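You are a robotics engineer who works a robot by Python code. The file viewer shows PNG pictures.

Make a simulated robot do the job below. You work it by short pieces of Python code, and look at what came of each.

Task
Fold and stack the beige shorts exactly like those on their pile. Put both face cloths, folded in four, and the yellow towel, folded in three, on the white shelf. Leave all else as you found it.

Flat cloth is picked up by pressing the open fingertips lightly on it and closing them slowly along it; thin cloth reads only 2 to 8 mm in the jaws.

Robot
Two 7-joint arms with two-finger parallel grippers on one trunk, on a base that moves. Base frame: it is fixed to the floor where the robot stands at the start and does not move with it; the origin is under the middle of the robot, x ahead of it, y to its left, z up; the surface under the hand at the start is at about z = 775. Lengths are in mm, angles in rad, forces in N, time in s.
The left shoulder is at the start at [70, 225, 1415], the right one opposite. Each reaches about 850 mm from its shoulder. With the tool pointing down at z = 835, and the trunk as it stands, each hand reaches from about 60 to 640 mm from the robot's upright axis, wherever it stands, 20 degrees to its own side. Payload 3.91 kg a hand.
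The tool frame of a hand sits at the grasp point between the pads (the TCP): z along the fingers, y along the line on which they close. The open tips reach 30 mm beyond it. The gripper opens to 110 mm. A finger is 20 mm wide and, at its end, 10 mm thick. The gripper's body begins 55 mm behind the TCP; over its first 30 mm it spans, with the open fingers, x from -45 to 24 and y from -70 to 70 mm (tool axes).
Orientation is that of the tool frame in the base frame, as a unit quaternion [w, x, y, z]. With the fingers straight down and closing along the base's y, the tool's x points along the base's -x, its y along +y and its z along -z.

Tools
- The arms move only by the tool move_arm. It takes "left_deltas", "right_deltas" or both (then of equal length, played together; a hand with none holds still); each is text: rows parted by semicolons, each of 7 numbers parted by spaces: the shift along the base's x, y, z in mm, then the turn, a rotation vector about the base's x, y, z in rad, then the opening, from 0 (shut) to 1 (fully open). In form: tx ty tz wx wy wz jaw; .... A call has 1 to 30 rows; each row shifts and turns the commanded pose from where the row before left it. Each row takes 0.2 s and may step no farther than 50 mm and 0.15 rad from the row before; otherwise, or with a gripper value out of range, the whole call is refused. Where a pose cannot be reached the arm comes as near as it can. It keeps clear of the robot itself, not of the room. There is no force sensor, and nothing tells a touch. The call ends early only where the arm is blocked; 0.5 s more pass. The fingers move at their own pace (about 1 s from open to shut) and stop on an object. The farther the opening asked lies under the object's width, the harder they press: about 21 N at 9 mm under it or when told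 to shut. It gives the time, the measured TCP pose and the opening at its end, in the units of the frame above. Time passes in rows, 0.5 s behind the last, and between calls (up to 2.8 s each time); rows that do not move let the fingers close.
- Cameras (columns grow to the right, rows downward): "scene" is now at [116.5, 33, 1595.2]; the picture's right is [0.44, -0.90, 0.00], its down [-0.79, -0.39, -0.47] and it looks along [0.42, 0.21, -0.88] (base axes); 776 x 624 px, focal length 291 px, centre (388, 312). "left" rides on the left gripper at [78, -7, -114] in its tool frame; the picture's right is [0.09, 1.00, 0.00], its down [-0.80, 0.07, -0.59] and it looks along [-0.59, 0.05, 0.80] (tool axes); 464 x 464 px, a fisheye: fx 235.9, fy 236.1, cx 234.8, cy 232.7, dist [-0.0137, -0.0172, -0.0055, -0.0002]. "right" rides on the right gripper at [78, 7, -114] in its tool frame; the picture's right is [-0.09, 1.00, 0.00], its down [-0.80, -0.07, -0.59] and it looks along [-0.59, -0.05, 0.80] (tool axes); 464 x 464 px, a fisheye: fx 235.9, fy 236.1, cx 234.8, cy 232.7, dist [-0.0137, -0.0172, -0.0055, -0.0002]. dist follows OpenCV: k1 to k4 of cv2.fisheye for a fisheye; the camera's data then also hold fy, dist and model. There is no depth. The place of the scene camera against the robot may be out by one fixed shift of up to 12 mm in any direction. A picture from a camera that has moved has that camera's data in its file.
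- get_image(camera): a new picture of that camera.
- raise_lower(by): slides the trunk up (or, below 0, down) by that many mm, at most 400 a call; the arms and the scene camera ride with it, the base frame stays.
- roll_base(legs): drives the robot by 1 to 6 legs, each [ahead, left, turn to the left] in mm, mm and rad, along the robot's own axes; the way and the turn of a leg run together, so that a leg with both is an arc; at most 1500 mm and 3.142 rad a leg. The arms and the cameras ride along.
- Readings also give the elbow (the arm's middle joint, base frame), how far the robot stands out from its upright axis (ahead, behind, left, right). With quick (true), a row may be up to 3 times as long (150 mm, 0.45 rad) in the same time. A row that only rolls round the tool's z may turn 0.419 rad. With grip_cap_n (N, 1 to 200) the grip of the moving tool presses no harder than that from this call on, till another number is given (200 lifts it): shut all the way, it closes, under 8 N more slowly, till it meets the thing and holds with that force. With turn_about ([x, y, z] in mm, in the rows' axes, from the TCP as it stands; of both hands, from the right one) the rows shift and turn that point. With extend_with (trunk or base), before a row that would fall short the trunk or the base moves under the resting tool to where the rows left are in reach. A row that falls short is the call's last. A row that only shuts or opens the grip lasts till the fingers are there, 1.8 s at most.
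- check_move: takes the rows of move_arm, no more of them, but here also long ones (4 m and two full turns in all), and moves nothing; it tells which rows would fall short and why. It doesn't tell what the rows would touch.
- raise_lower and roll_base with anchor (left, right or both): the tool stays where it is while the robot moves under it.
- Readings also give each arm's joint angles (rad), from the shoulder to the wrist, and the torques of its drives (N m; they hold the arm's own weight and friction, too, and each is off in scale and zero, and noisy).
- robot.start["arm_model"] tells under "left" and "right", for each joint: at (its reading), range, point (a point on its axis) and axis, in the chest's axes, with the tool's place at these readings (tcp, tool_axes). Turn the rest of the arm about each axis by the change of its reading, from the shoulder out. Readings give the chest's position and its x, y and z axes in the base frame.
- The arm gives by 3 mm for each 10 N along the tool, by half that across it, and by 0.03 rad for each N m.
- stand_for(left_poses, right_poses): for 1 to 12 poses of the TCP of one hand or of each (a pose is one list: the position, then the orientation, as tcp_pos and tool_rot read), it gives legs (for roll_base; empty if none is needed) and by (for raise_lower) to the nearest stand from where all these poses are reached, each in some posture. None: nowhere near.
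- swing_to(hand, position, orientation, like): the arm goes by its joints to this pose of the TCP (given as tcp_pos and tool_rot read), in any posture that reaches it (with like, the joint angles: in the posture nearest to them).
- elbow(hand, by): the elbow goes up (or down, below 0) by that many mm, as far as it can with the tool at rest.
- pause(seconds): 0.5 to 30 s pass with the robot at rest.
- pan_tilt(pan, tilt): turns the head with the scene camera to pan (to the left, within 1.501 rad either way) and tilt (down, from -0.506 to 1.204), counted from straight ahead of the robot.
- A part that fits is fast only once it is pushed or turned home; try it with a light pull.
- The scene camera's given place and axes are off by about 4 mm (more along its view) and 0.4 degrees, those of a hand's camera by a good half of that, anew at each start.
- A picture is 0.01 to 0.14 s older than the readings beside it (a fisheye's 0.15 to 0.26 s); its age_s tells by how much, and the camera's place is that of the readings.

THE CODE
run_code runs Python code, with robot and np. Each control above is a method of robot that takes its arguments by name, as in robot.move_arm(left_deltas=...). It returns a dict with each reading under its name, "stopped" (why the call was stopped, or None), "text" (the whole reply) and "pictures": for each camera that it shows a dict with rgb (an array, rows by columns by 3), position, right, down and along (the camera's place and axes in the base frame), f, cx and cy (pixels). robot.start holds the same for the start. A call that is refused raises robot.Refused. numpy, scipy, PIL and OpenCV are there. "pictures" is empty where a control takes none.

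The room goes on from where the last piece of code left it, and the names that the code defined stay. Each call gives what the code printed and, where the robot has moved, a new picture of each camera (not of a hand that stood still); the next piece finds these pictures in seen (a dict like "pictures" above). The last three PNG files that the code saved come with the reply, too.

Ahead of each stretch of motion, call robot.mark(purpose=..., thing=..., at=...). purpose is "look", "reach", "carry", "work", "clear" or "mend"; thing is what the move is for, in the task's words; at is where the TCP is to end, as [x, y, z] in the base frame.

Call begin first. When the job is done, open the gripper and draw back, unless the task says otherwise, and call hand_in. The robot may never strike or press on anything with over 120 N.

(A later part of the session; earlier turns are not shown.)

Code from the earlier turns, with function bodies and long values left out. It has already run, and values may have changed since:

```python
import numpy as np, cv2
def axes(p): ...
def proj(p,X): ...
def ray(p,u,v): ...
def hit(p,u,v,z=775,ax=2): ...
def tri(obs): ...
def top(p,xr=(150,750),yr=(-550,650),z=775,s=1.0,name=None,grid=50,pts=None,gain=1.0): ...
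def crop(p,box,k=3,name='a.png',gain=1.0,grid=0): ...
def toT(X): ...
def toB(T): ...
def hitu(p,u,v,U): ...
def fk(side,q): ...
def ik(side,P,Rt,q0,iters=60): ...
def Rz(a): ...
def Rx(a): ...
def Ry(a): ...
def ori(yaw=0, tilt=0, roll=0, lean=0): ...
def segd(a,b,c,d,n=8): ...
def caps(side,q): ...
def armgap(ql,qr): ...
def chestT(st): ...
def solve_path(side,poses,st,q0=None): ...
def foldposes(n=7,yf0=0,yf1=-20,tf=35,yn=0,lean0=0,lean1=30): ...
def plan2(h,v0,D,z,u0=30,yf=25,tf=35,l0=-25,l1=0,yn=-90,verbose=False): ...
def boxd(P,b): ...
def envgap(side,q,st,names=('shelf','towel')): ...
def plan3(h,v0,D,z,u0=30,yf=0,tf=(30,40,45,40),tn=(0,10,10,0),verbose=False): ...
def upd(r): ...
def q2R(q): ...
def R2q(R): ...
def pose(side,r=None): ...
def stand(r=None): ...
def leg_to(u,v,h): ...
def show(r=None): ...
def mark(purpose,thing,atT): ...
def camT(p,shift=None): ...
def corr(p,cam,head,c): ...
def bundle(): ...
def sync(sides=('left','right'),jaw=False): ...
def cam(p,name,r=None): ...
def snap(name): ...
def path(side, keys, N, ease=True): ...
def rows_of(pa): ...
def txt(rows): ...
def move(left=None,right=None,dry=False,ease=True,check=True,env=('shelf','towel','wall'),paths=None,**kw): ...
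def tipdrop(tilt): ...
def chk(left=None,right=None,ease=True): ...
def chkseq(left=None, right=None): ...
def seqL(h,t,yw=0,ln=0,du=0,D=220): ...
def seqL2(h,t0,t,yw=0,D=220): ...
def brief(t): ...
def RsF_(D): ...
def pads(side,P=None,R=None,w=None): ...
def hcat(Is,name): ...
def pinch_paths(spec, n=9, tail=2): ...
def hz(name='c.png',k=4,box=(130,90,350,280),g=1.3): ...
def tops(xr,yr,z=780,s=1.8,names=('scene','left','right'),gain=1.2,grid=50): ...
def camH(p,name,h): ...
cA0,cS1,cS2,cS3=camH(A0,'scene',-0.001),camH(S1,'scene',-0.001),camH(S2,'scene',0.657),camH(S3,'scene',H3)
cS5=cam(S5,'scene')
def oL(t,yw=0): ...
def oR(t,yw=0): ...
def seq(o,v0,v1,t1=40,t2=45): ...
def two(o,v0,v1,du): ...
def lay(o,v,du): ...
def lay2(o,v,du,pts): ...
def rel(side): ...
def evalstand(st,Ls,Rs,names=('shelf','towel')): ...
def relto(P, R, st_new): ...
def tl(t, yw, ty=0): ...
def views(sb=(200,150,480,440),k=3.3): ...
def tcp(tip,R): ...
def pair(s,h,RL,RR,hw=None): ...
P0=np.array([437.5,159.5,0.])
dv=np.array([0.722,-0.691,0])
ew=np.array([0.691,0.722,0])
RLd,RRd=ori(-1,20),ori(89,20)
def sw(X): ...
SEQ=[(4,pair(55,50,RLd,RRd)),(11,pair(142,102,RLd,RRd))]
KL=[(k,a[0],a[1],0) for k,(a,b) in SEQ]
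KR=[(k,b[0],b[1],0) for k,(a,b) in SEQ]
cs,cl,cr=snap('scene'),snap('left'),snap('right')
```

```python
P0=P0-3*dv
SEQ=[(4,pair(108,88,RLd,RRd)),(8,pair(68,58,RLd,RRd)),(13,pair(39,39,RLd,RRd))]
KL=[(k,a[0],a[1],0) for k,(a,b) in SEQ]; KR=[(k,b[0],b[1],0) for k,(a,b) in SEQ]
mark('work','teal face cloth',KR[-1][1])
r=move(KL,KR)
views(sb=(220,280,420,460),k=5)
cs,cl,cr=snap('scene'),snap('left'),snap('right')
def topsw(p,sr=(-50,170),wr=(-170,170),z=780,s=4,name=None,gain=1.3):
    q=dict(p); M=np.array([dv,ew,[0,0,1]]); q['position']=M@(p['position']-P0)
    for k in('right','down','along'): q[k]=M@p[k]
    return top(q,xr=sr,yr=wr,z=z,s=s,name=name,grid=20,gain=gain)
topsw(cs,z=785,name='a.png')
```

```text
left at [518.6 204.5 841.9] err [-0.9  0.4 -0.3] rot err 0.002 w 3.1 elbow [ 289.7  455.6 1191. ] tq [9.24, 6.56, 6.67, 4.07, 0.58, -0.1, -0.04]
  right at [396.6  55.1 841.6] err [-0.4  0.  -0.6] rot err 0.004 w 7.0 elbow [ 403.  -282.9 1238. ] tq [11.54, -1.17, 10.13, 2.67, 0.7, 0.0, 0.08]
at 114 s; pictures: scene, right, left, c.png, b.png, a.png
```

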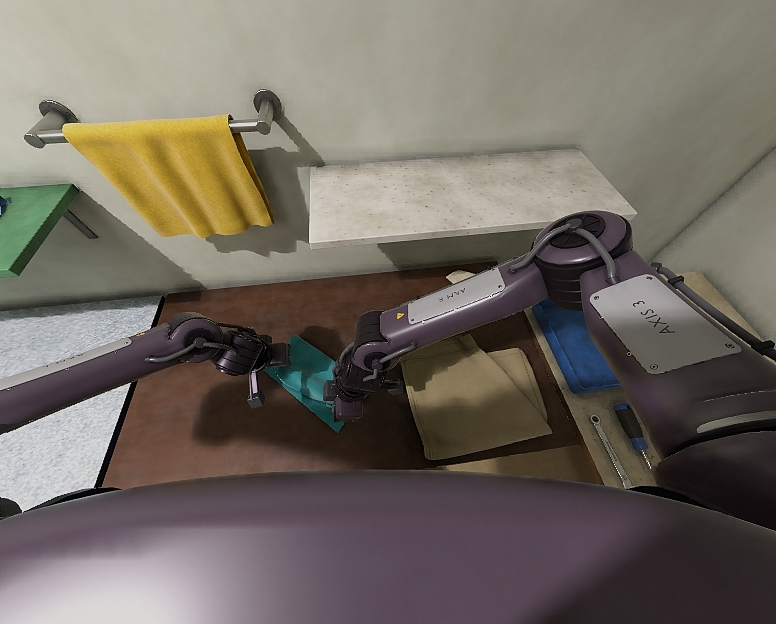

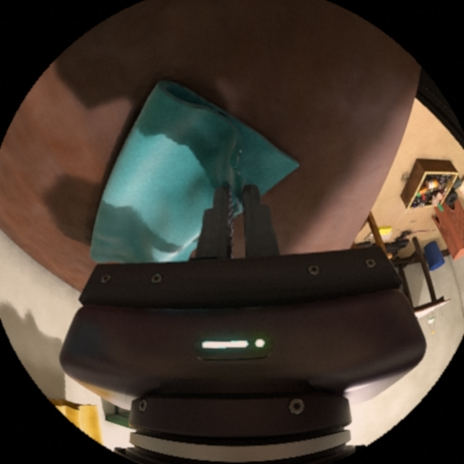

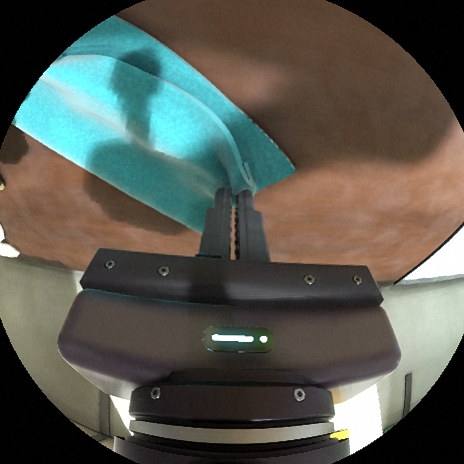

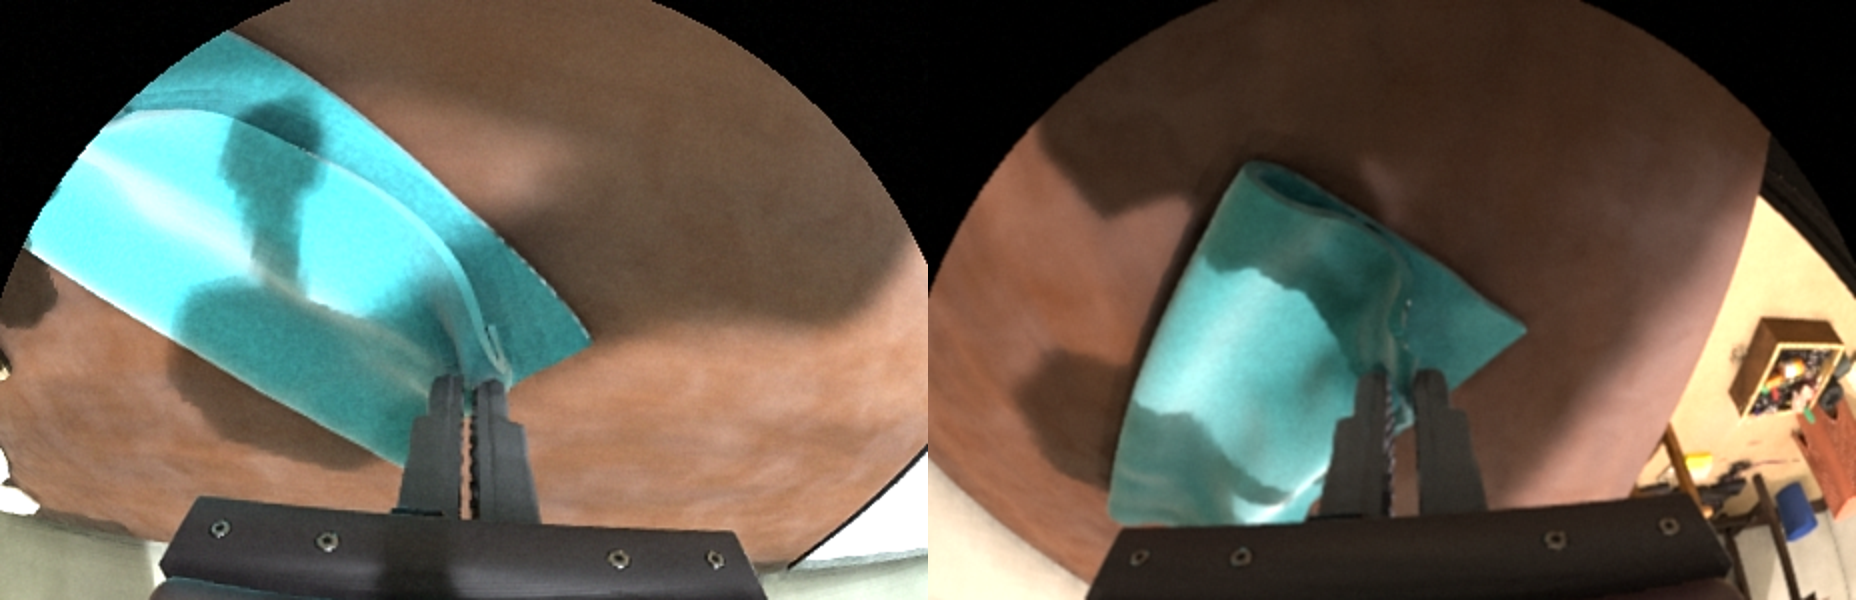

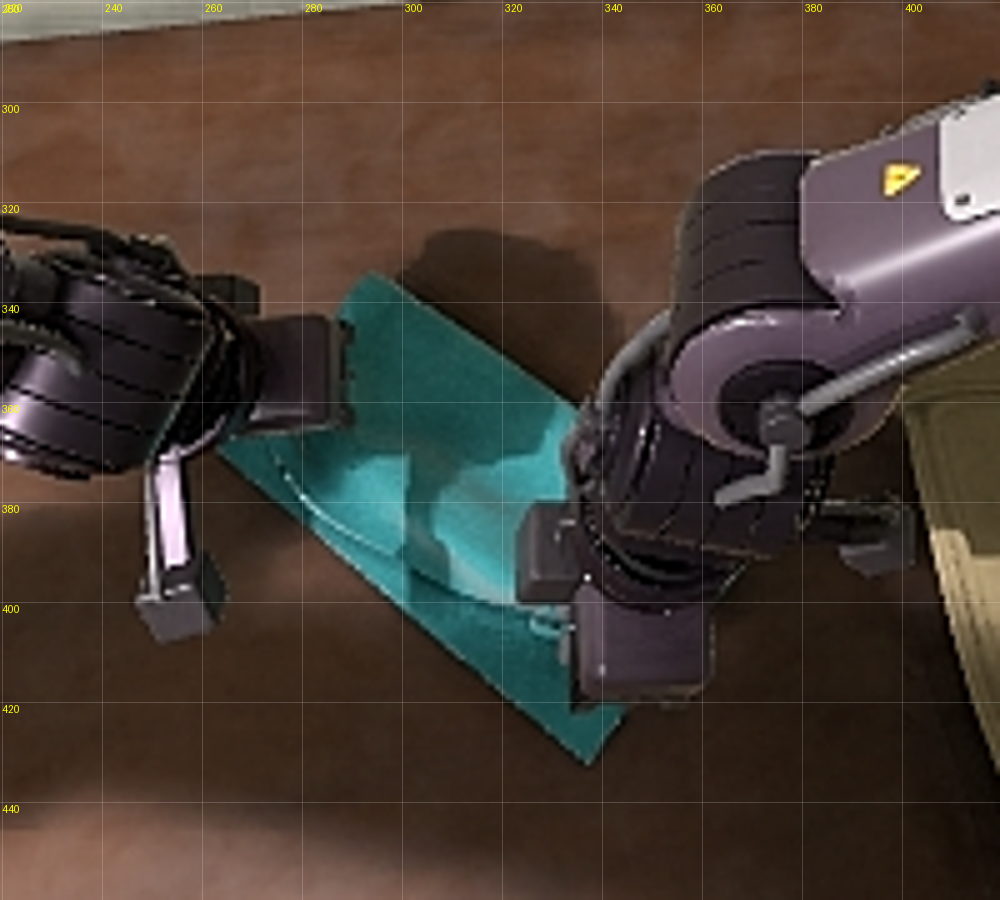

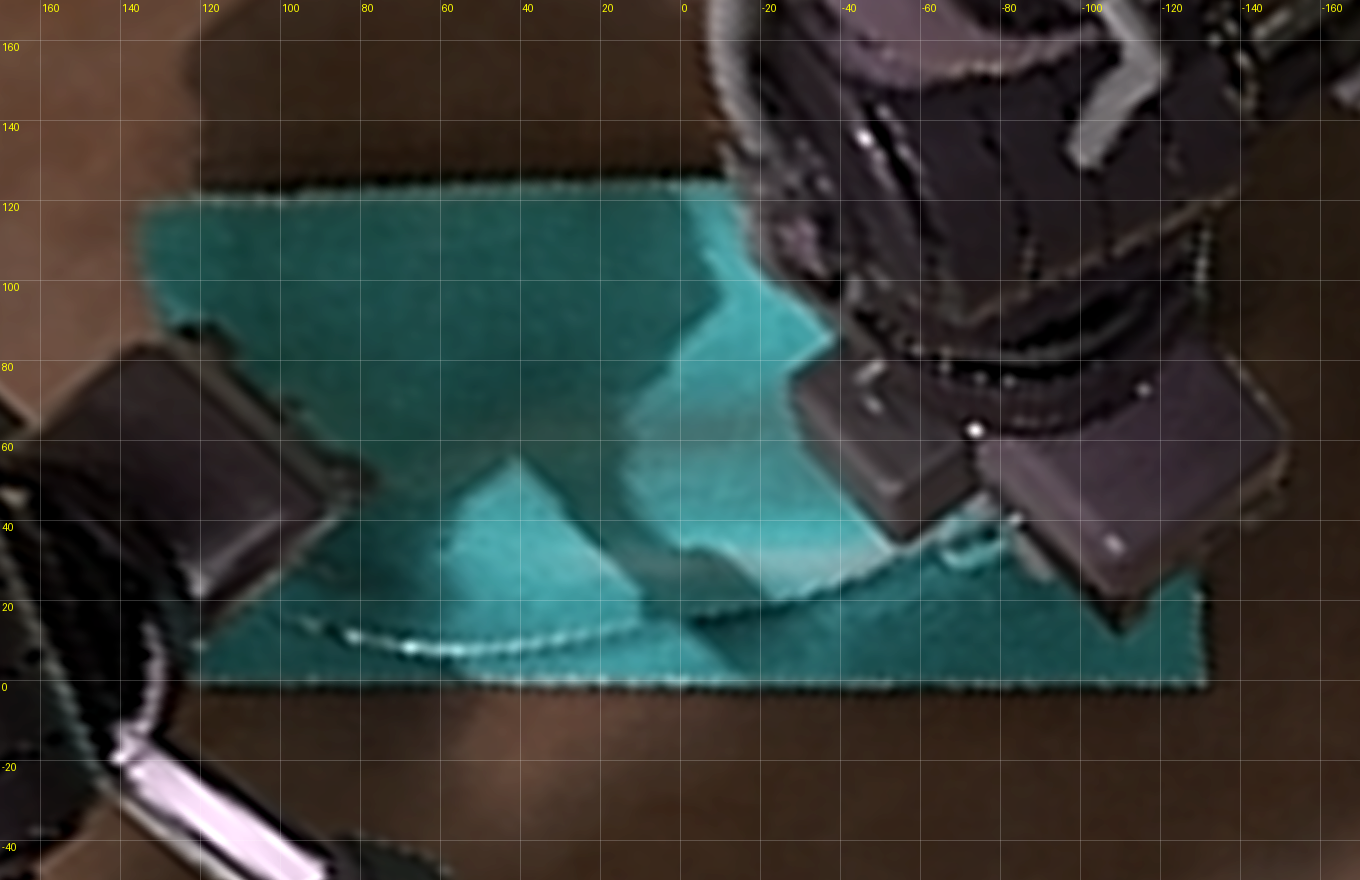

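```python
def unpinch(side,P,R,w=48,lift=45,k0=4):
    y=R[:,1]; P=np.array(P)
    return [(k0,P,R,0),(k0+1,P,R,10),(k0+2,P+1*y,R,18),(k0+6,P+(w/2-4)*y,R,w),(k0+7,P+(w/2-3)*y+[0,0,2],R,w),(k0+11,P+(w/2)*y+[0,0,lift],R,w)]
a,b=pair(38,10,RLd,RRd)
mark('clear','teal face cloth',b[0]+[0,0,45])
r=move(unpinch('left',*a),unpinch('right',*b))
views(sb=(220,280,420,460),k=5)
cs,cl,cr=snap('scene'),snap('left'),snap('right')
topsw(cs,z=783,name='a.png')
```

```text
left at [518.3 229.2 858.5] err [-0.9  0.4  0.3] rot err 0.005 w 47.9 elbow [ 280.5  469.1 1213. ] tq [9.48, 6.25, 6.85, 2.98, 0.57, -0.11, -0.08]
  right at [372.3  55.6 858. ] err [ 0.1 -0.6 -0.2] rot err 0.003 w 48.3 elbow [ 403.3 -288.  1242. ] tq [11.51, -0.88, 10.75, 3.72, 0.6, 0.19, 0.13]
at 122 s; pictures: scene, right, left, c.png, b.png, a.png
```

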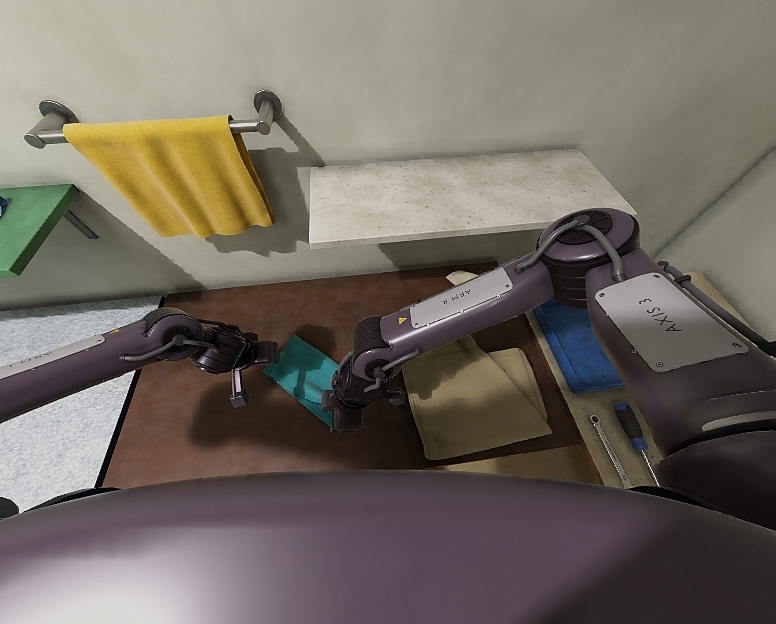

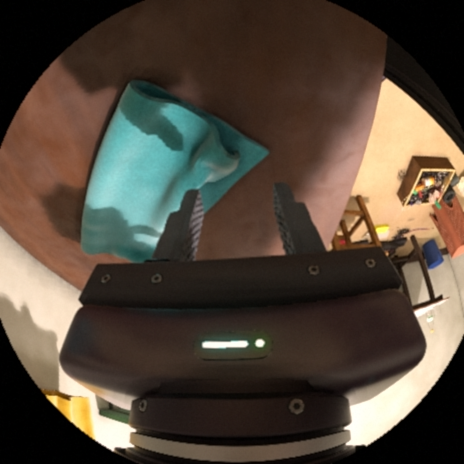

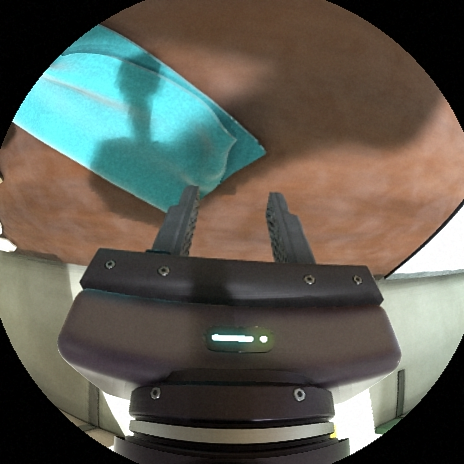

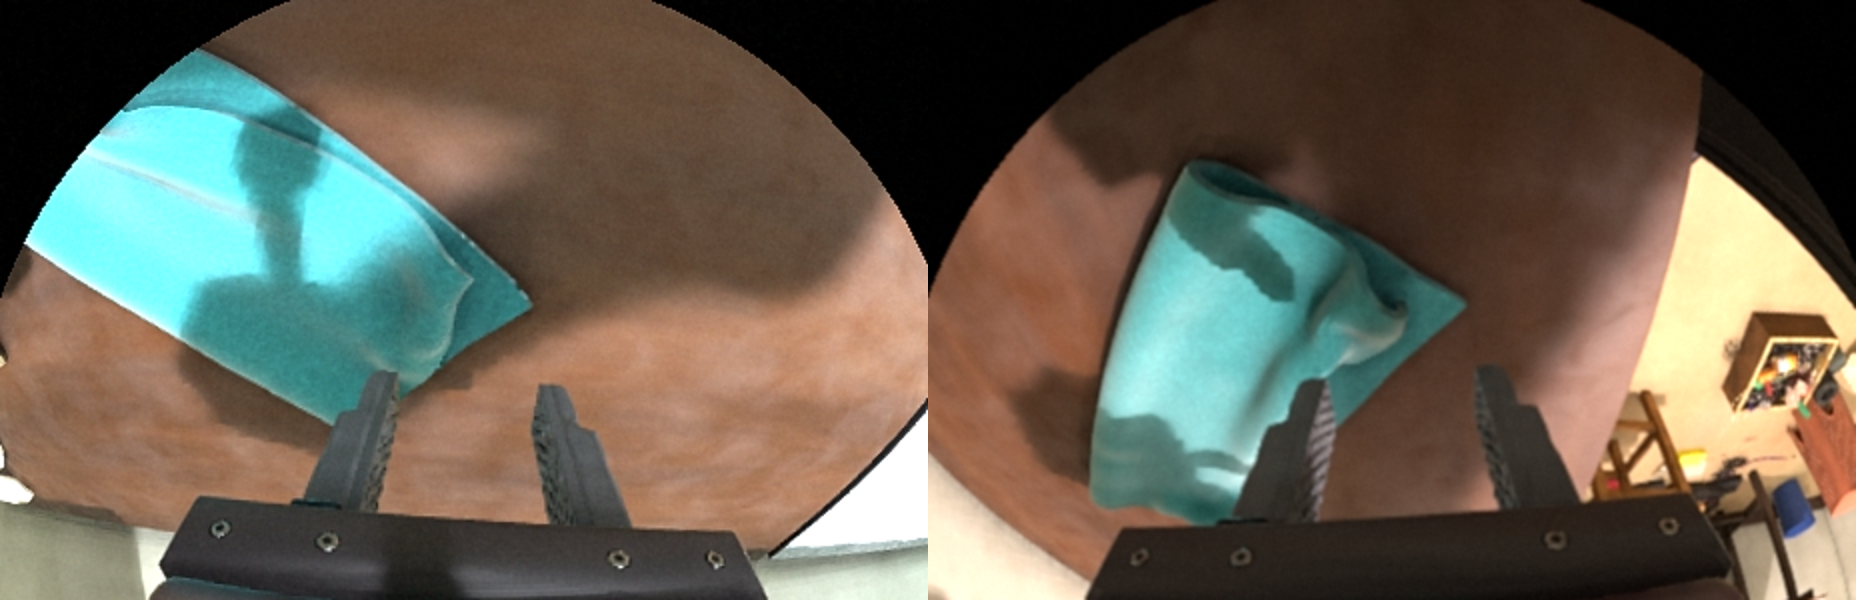

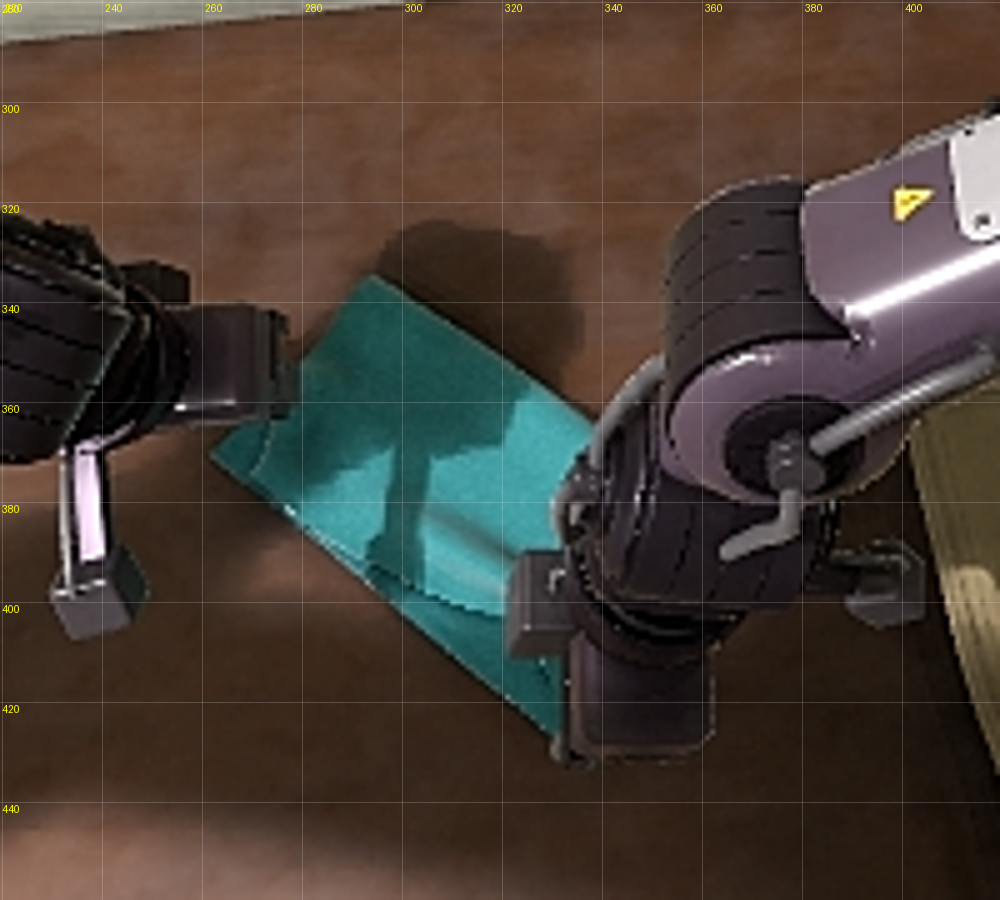

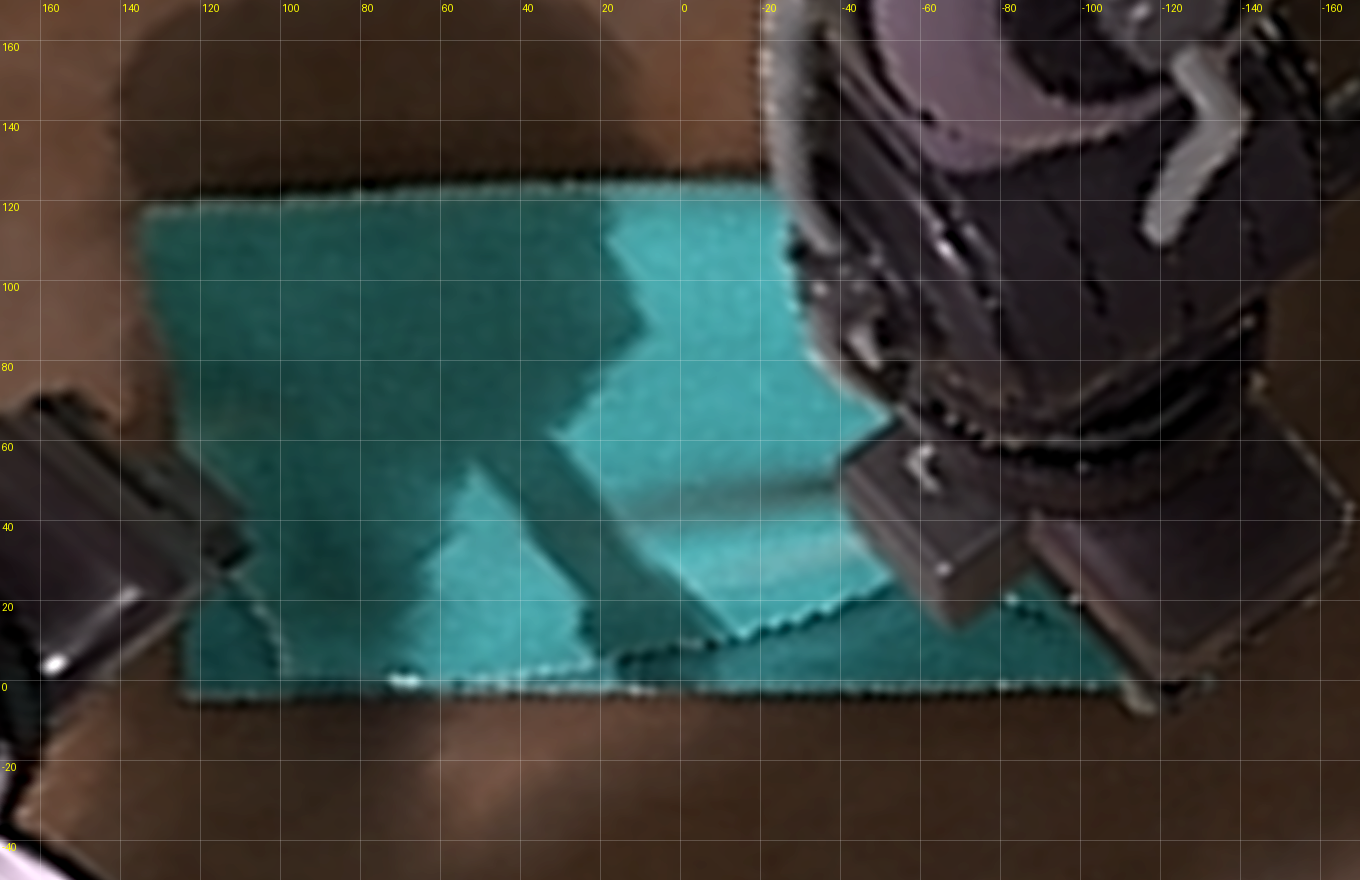

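```python
hcat([crop(cr,(160,90,290,220),7,None,gain=1.8),crop(cl,(160,80,290,210),7,None,gain=1.3)],'a.png')
hcat([topsw(cr,sr=(-30,140),wr=(-160,20),z=783,s=5,gain=1.6),topsw(cl,sr=(-30,140),wr=(-20,160),z=783,s=5,gain=1.1)],'b.png')
```

```text
at 122 s; pictures: a.png, b.png
```

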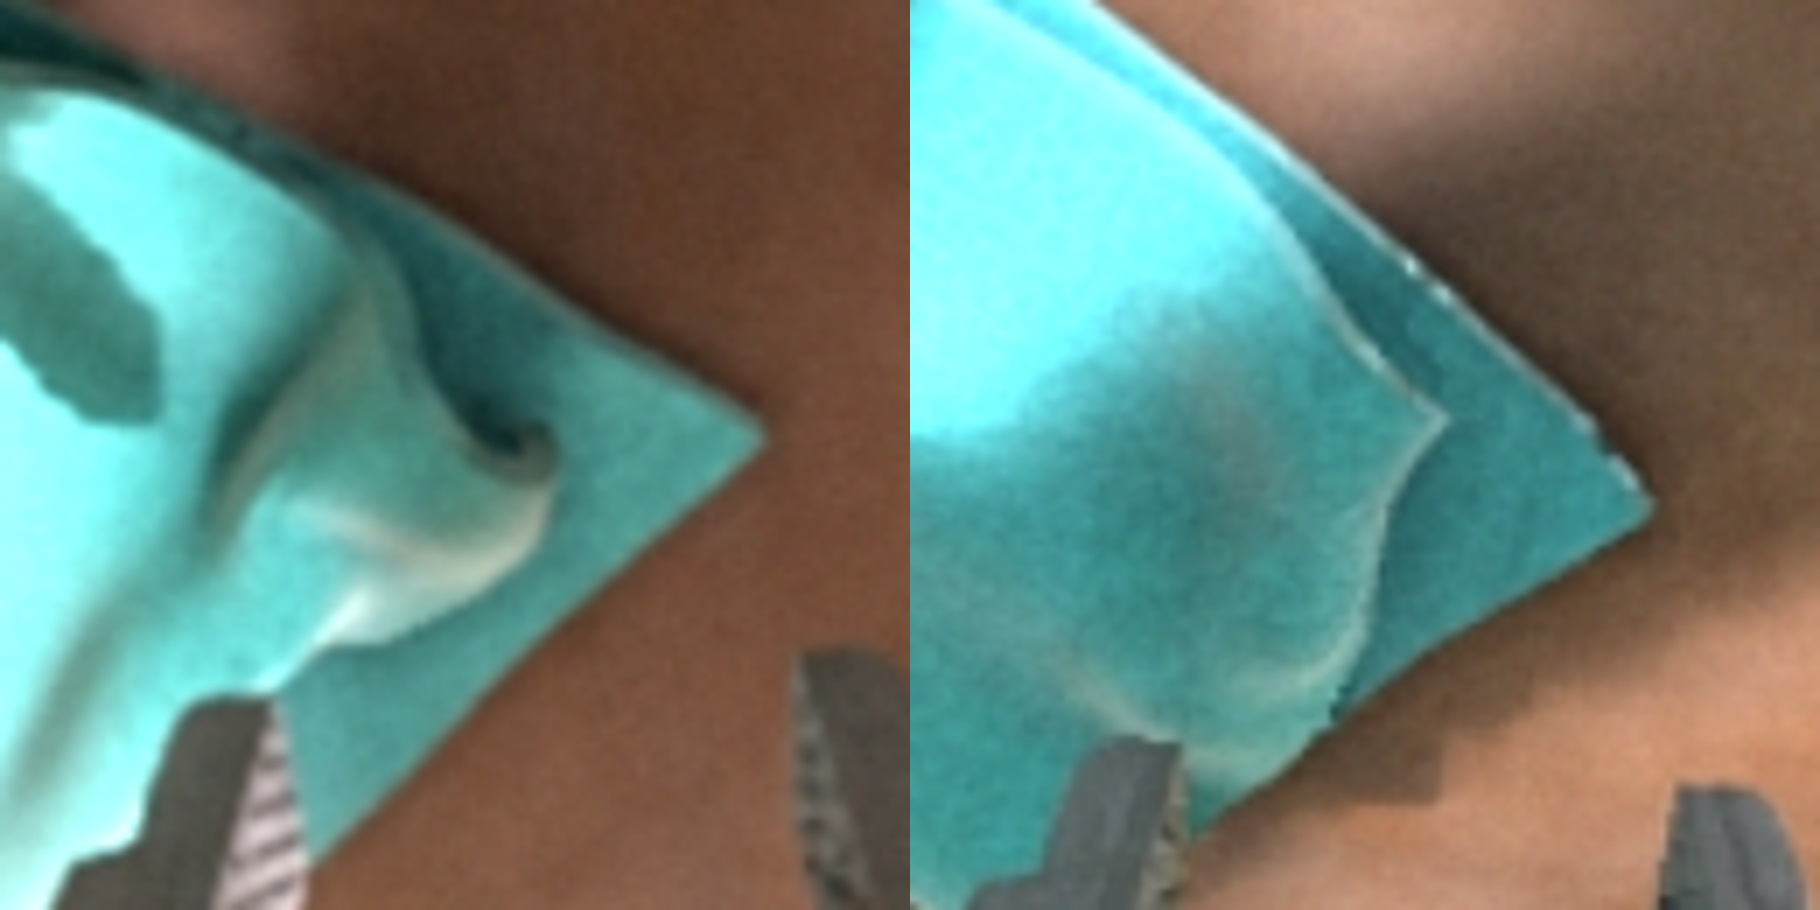

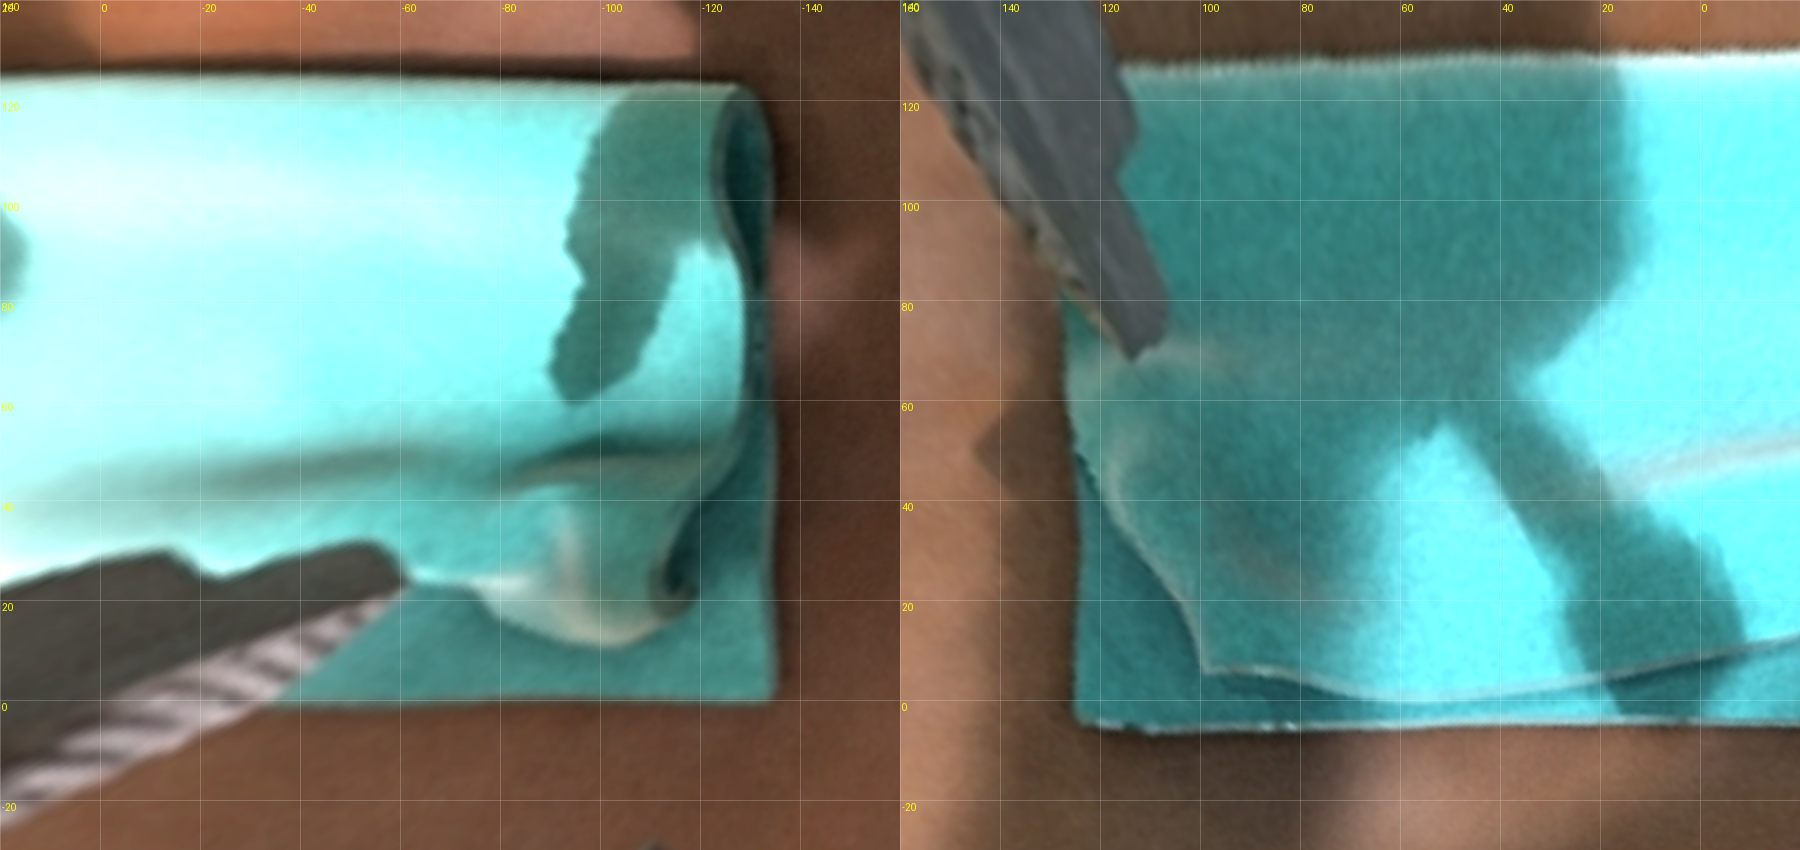

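```python
def SW(s,w,z): return P0+s*dv+w*ew+np.array([0,0,z])
def stroke(R,a,b,zlow=782.0,tilt=5,k0=6,n=8):
    def T(p,dz): q=SW(p[0],p[1],0); t=q-30*R[:,2]; t[2]=zlow+tipdrop(tilt)+dz; return t
    a=np.array(a,float);b=np.array(b,float)
    return [(k0,T(a-(b-a)*0.12,18),R,0),(k0+2,T(a,0),R,0),(k0+2+n,T(b,0),R,0),(k0+6+n,T(b+(b-a)*0.1,45),R,0)]
KL=stroke(ori(-1,6),(60,66),(0,126),tilt=6); KR=stroke(ori(89,6),(62,-70),(0,-132),tilt=6)
print(brief(chk(KL,KR)))
mark('work','teal face cloth',KR[2][1])
r=move(KL,KR)
cs,cl,cr=snap('scene'),snap('left'),snap('right')
hcat([topsw(cl,sr=(-30,140),wr=(-20,160),z=783,s=5,gain=1.1),topsw(cr,sr=(-30,140),wr=(-160,20),z=783,s=5,gain=1.6)],'b.png')
topsw(cs,z=783,name='a.png')
```

```text
ok
  left at [518.5 261.6 858.3] err [-0.6  0.5  0.4] rot err 0.005 w 0.0 elbow [ 297.3  459.5 1209. ] tq [10.65, 6.23, 7.13, 2.91, 0.07, -0.15, 0.0]
  right at [336.1  61.8 857.7] err [ 0.8 -1.2 -0.2] rot err 0.004 w 0.0 elbow [ 403.4 -225.3 1230. ] tq [9.43, -2.19, 10.03, 2.67, 0.25, 0.08, 0.05]
at 126 s; pictures: scene, right, left, b.png, a.png
```

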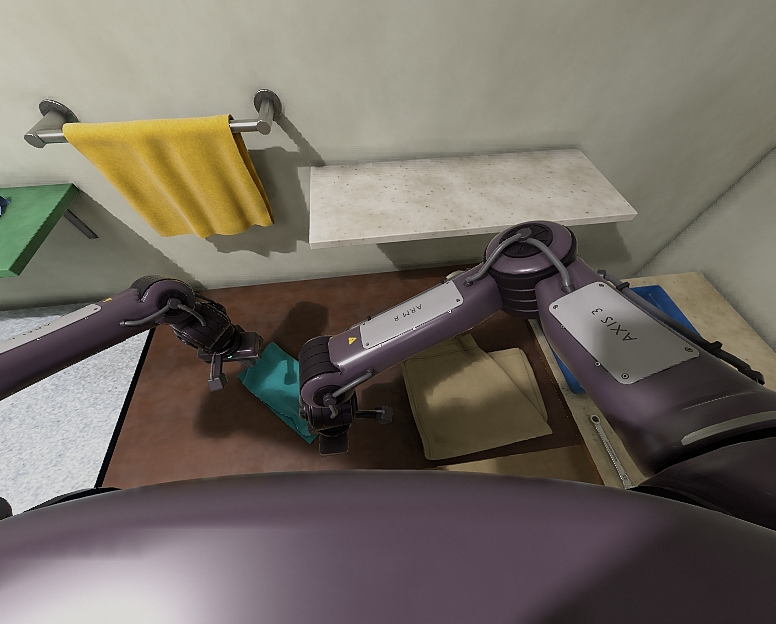

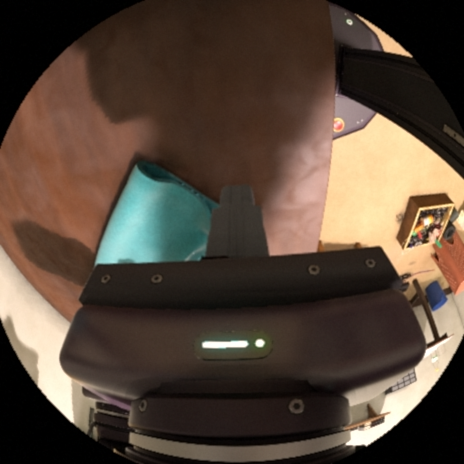

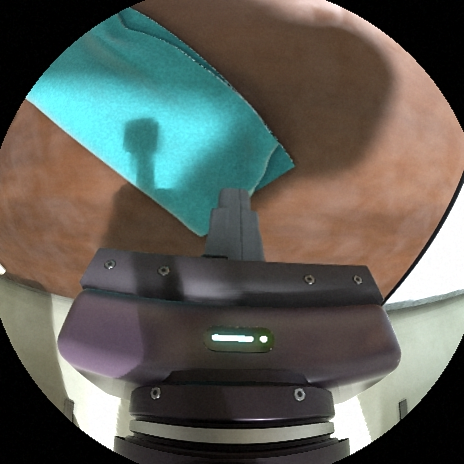

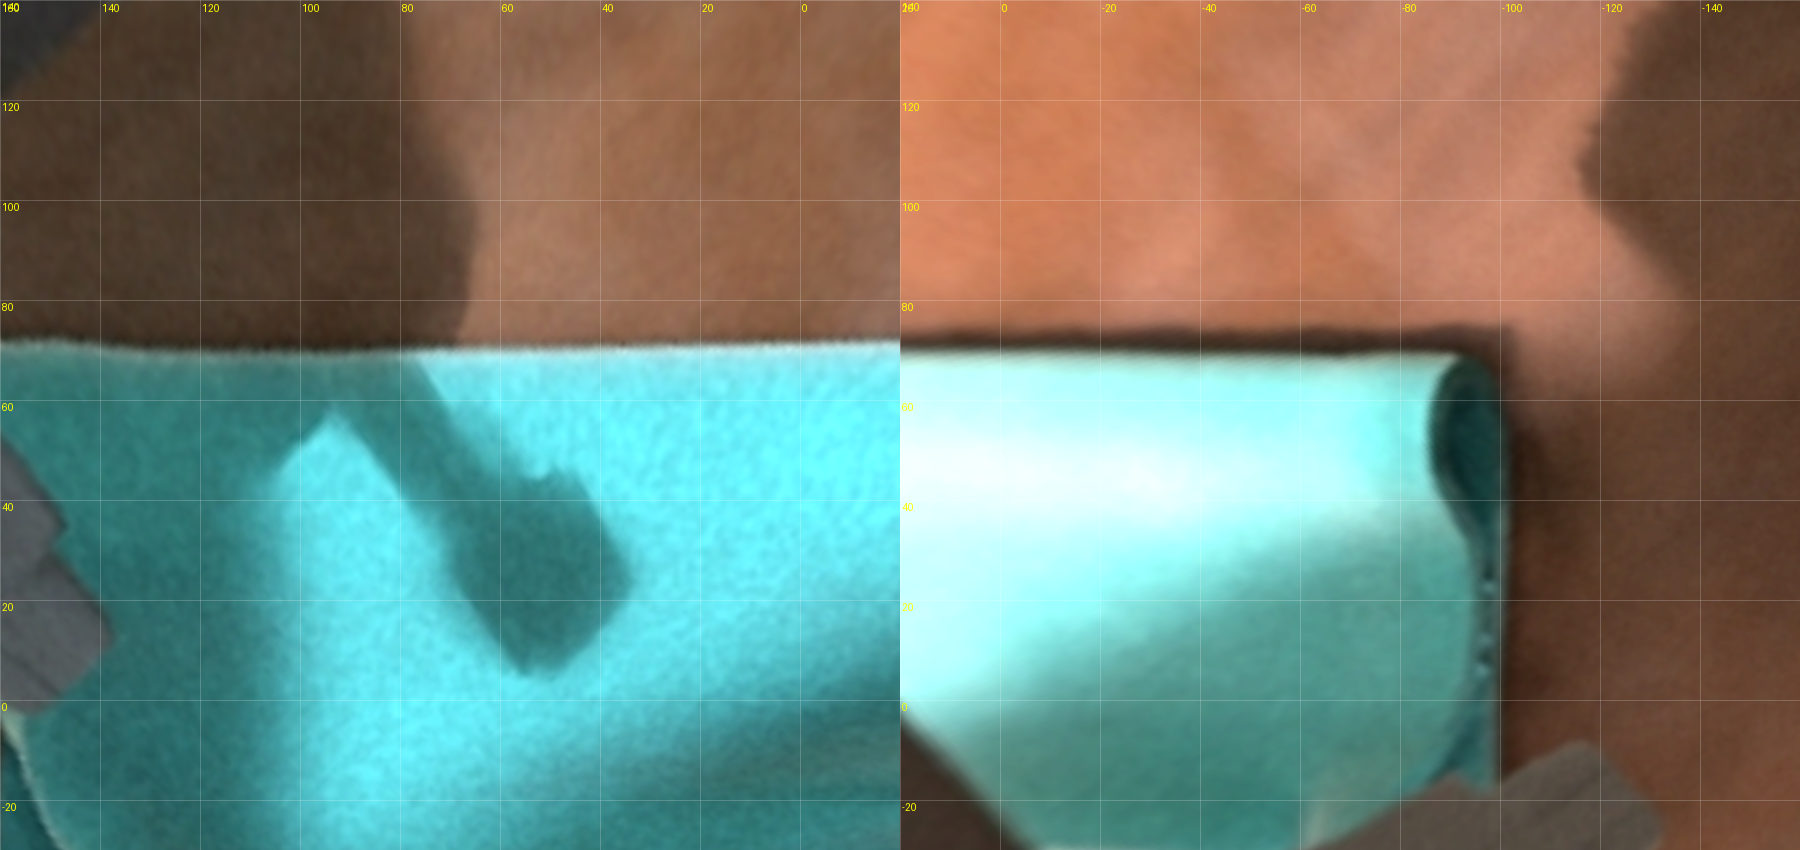

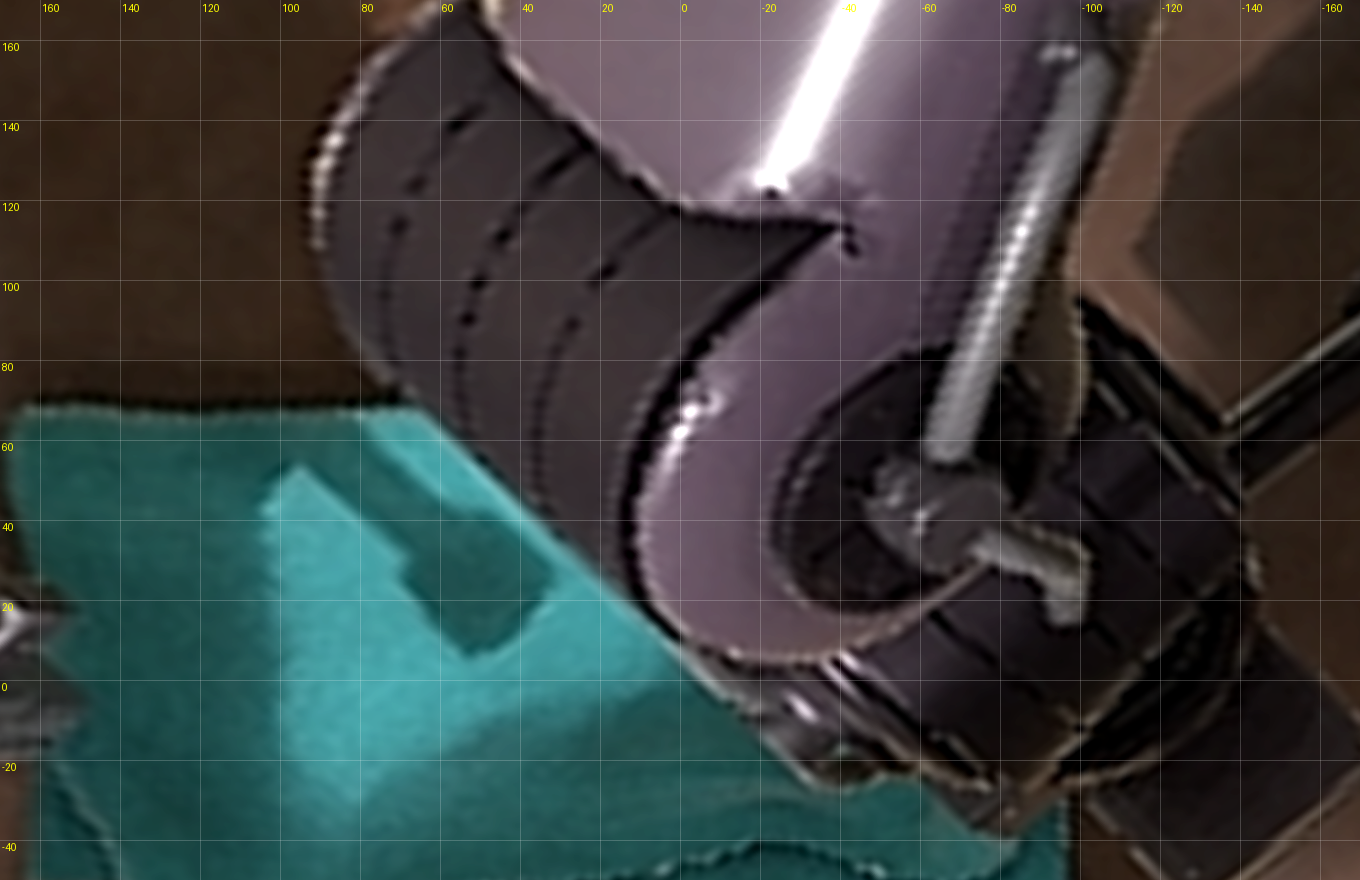

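```python
hcat([topsw(cl,sr=(-90,100),wr=(-40,190),z=783,s=4,gain=1.1),topsw(cr,sr=(-90,100),wr=(-130,60),z=783,s=4,gain=1.6)],'b.png')
topsw(cs,sr=(-90,100),wr=(-140,200),z=783,name='a.png')
```

```text
at 126 s; pictures: b.png, a.png
```

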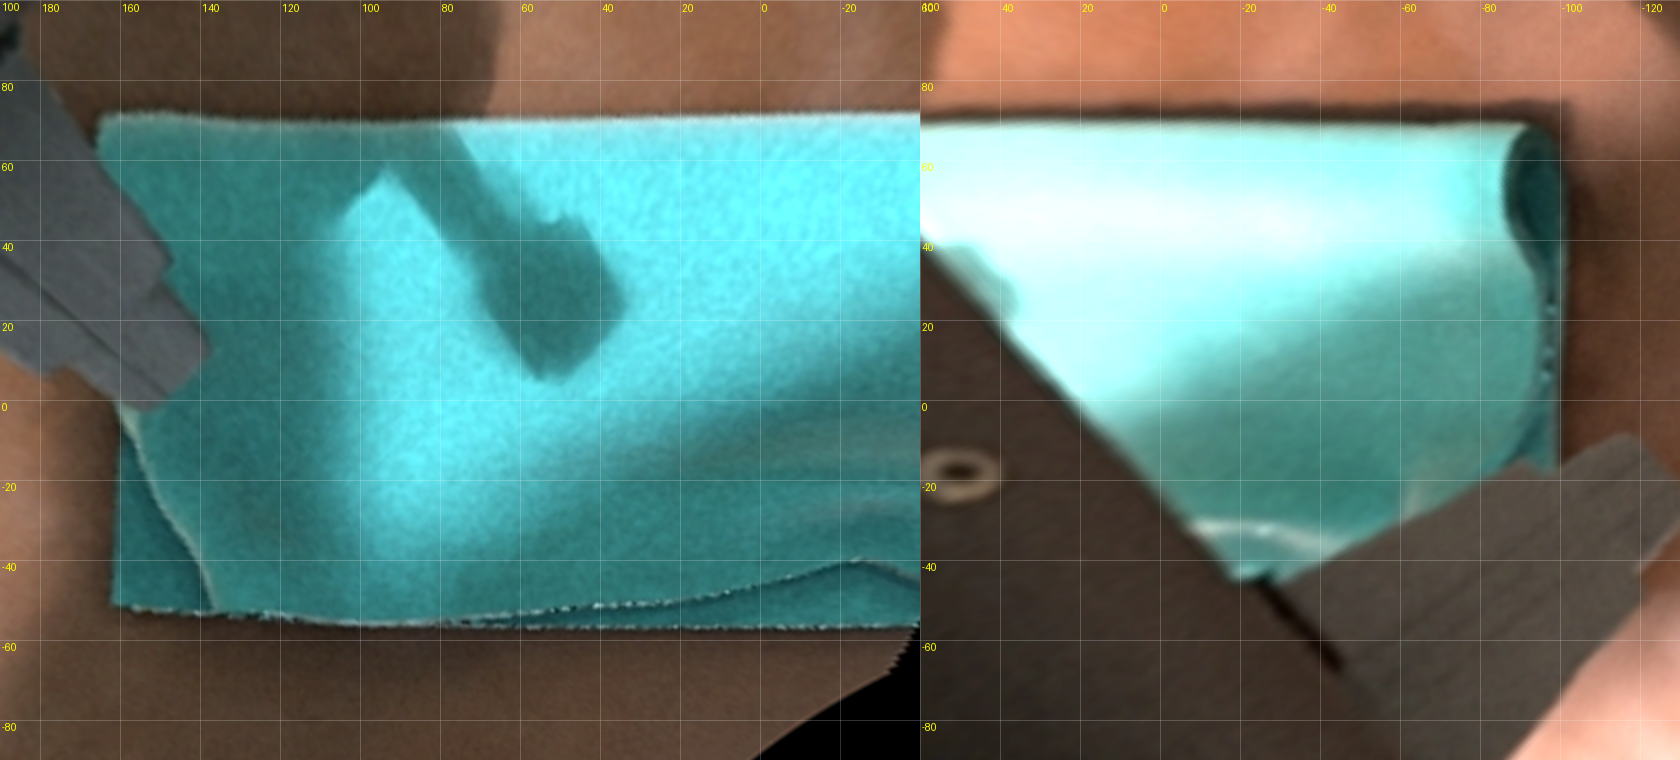

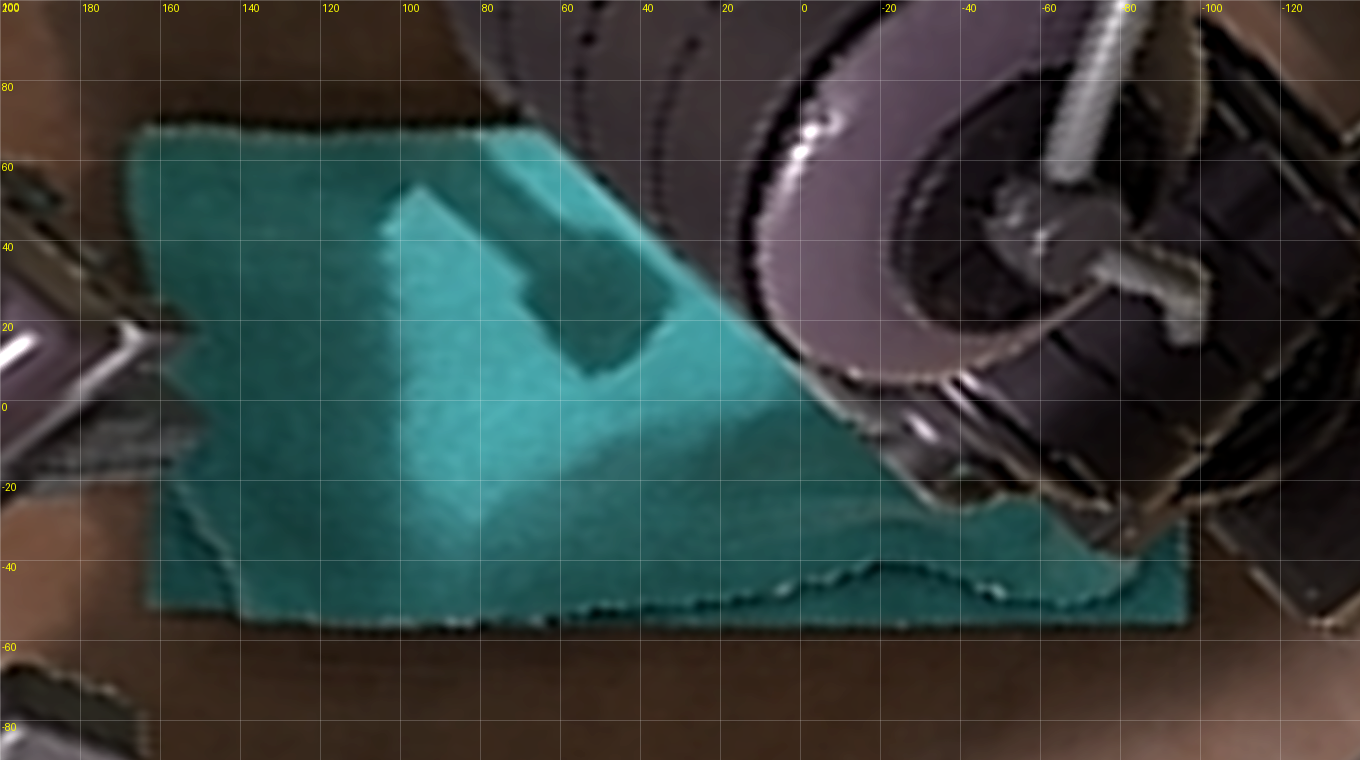

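```python
hcat([crop(cS5,(560,130,640,220),6,None,grid=10),crop(cs,(565,138,645,228),6,None,grid=10),crop(cS3,(615,150,695,240),6,None,grid=10)],'a.png')
hcat([crop(cS5,(300,130,380,220),6,None,grid=10),crop(cs,(295,160,375,255),6,None,grid=10),crop(cS3,(350,150,430,240),6,None,grid=10)],'b.png')
```

```text
at 126 s; pictures: a.png, b.png
```

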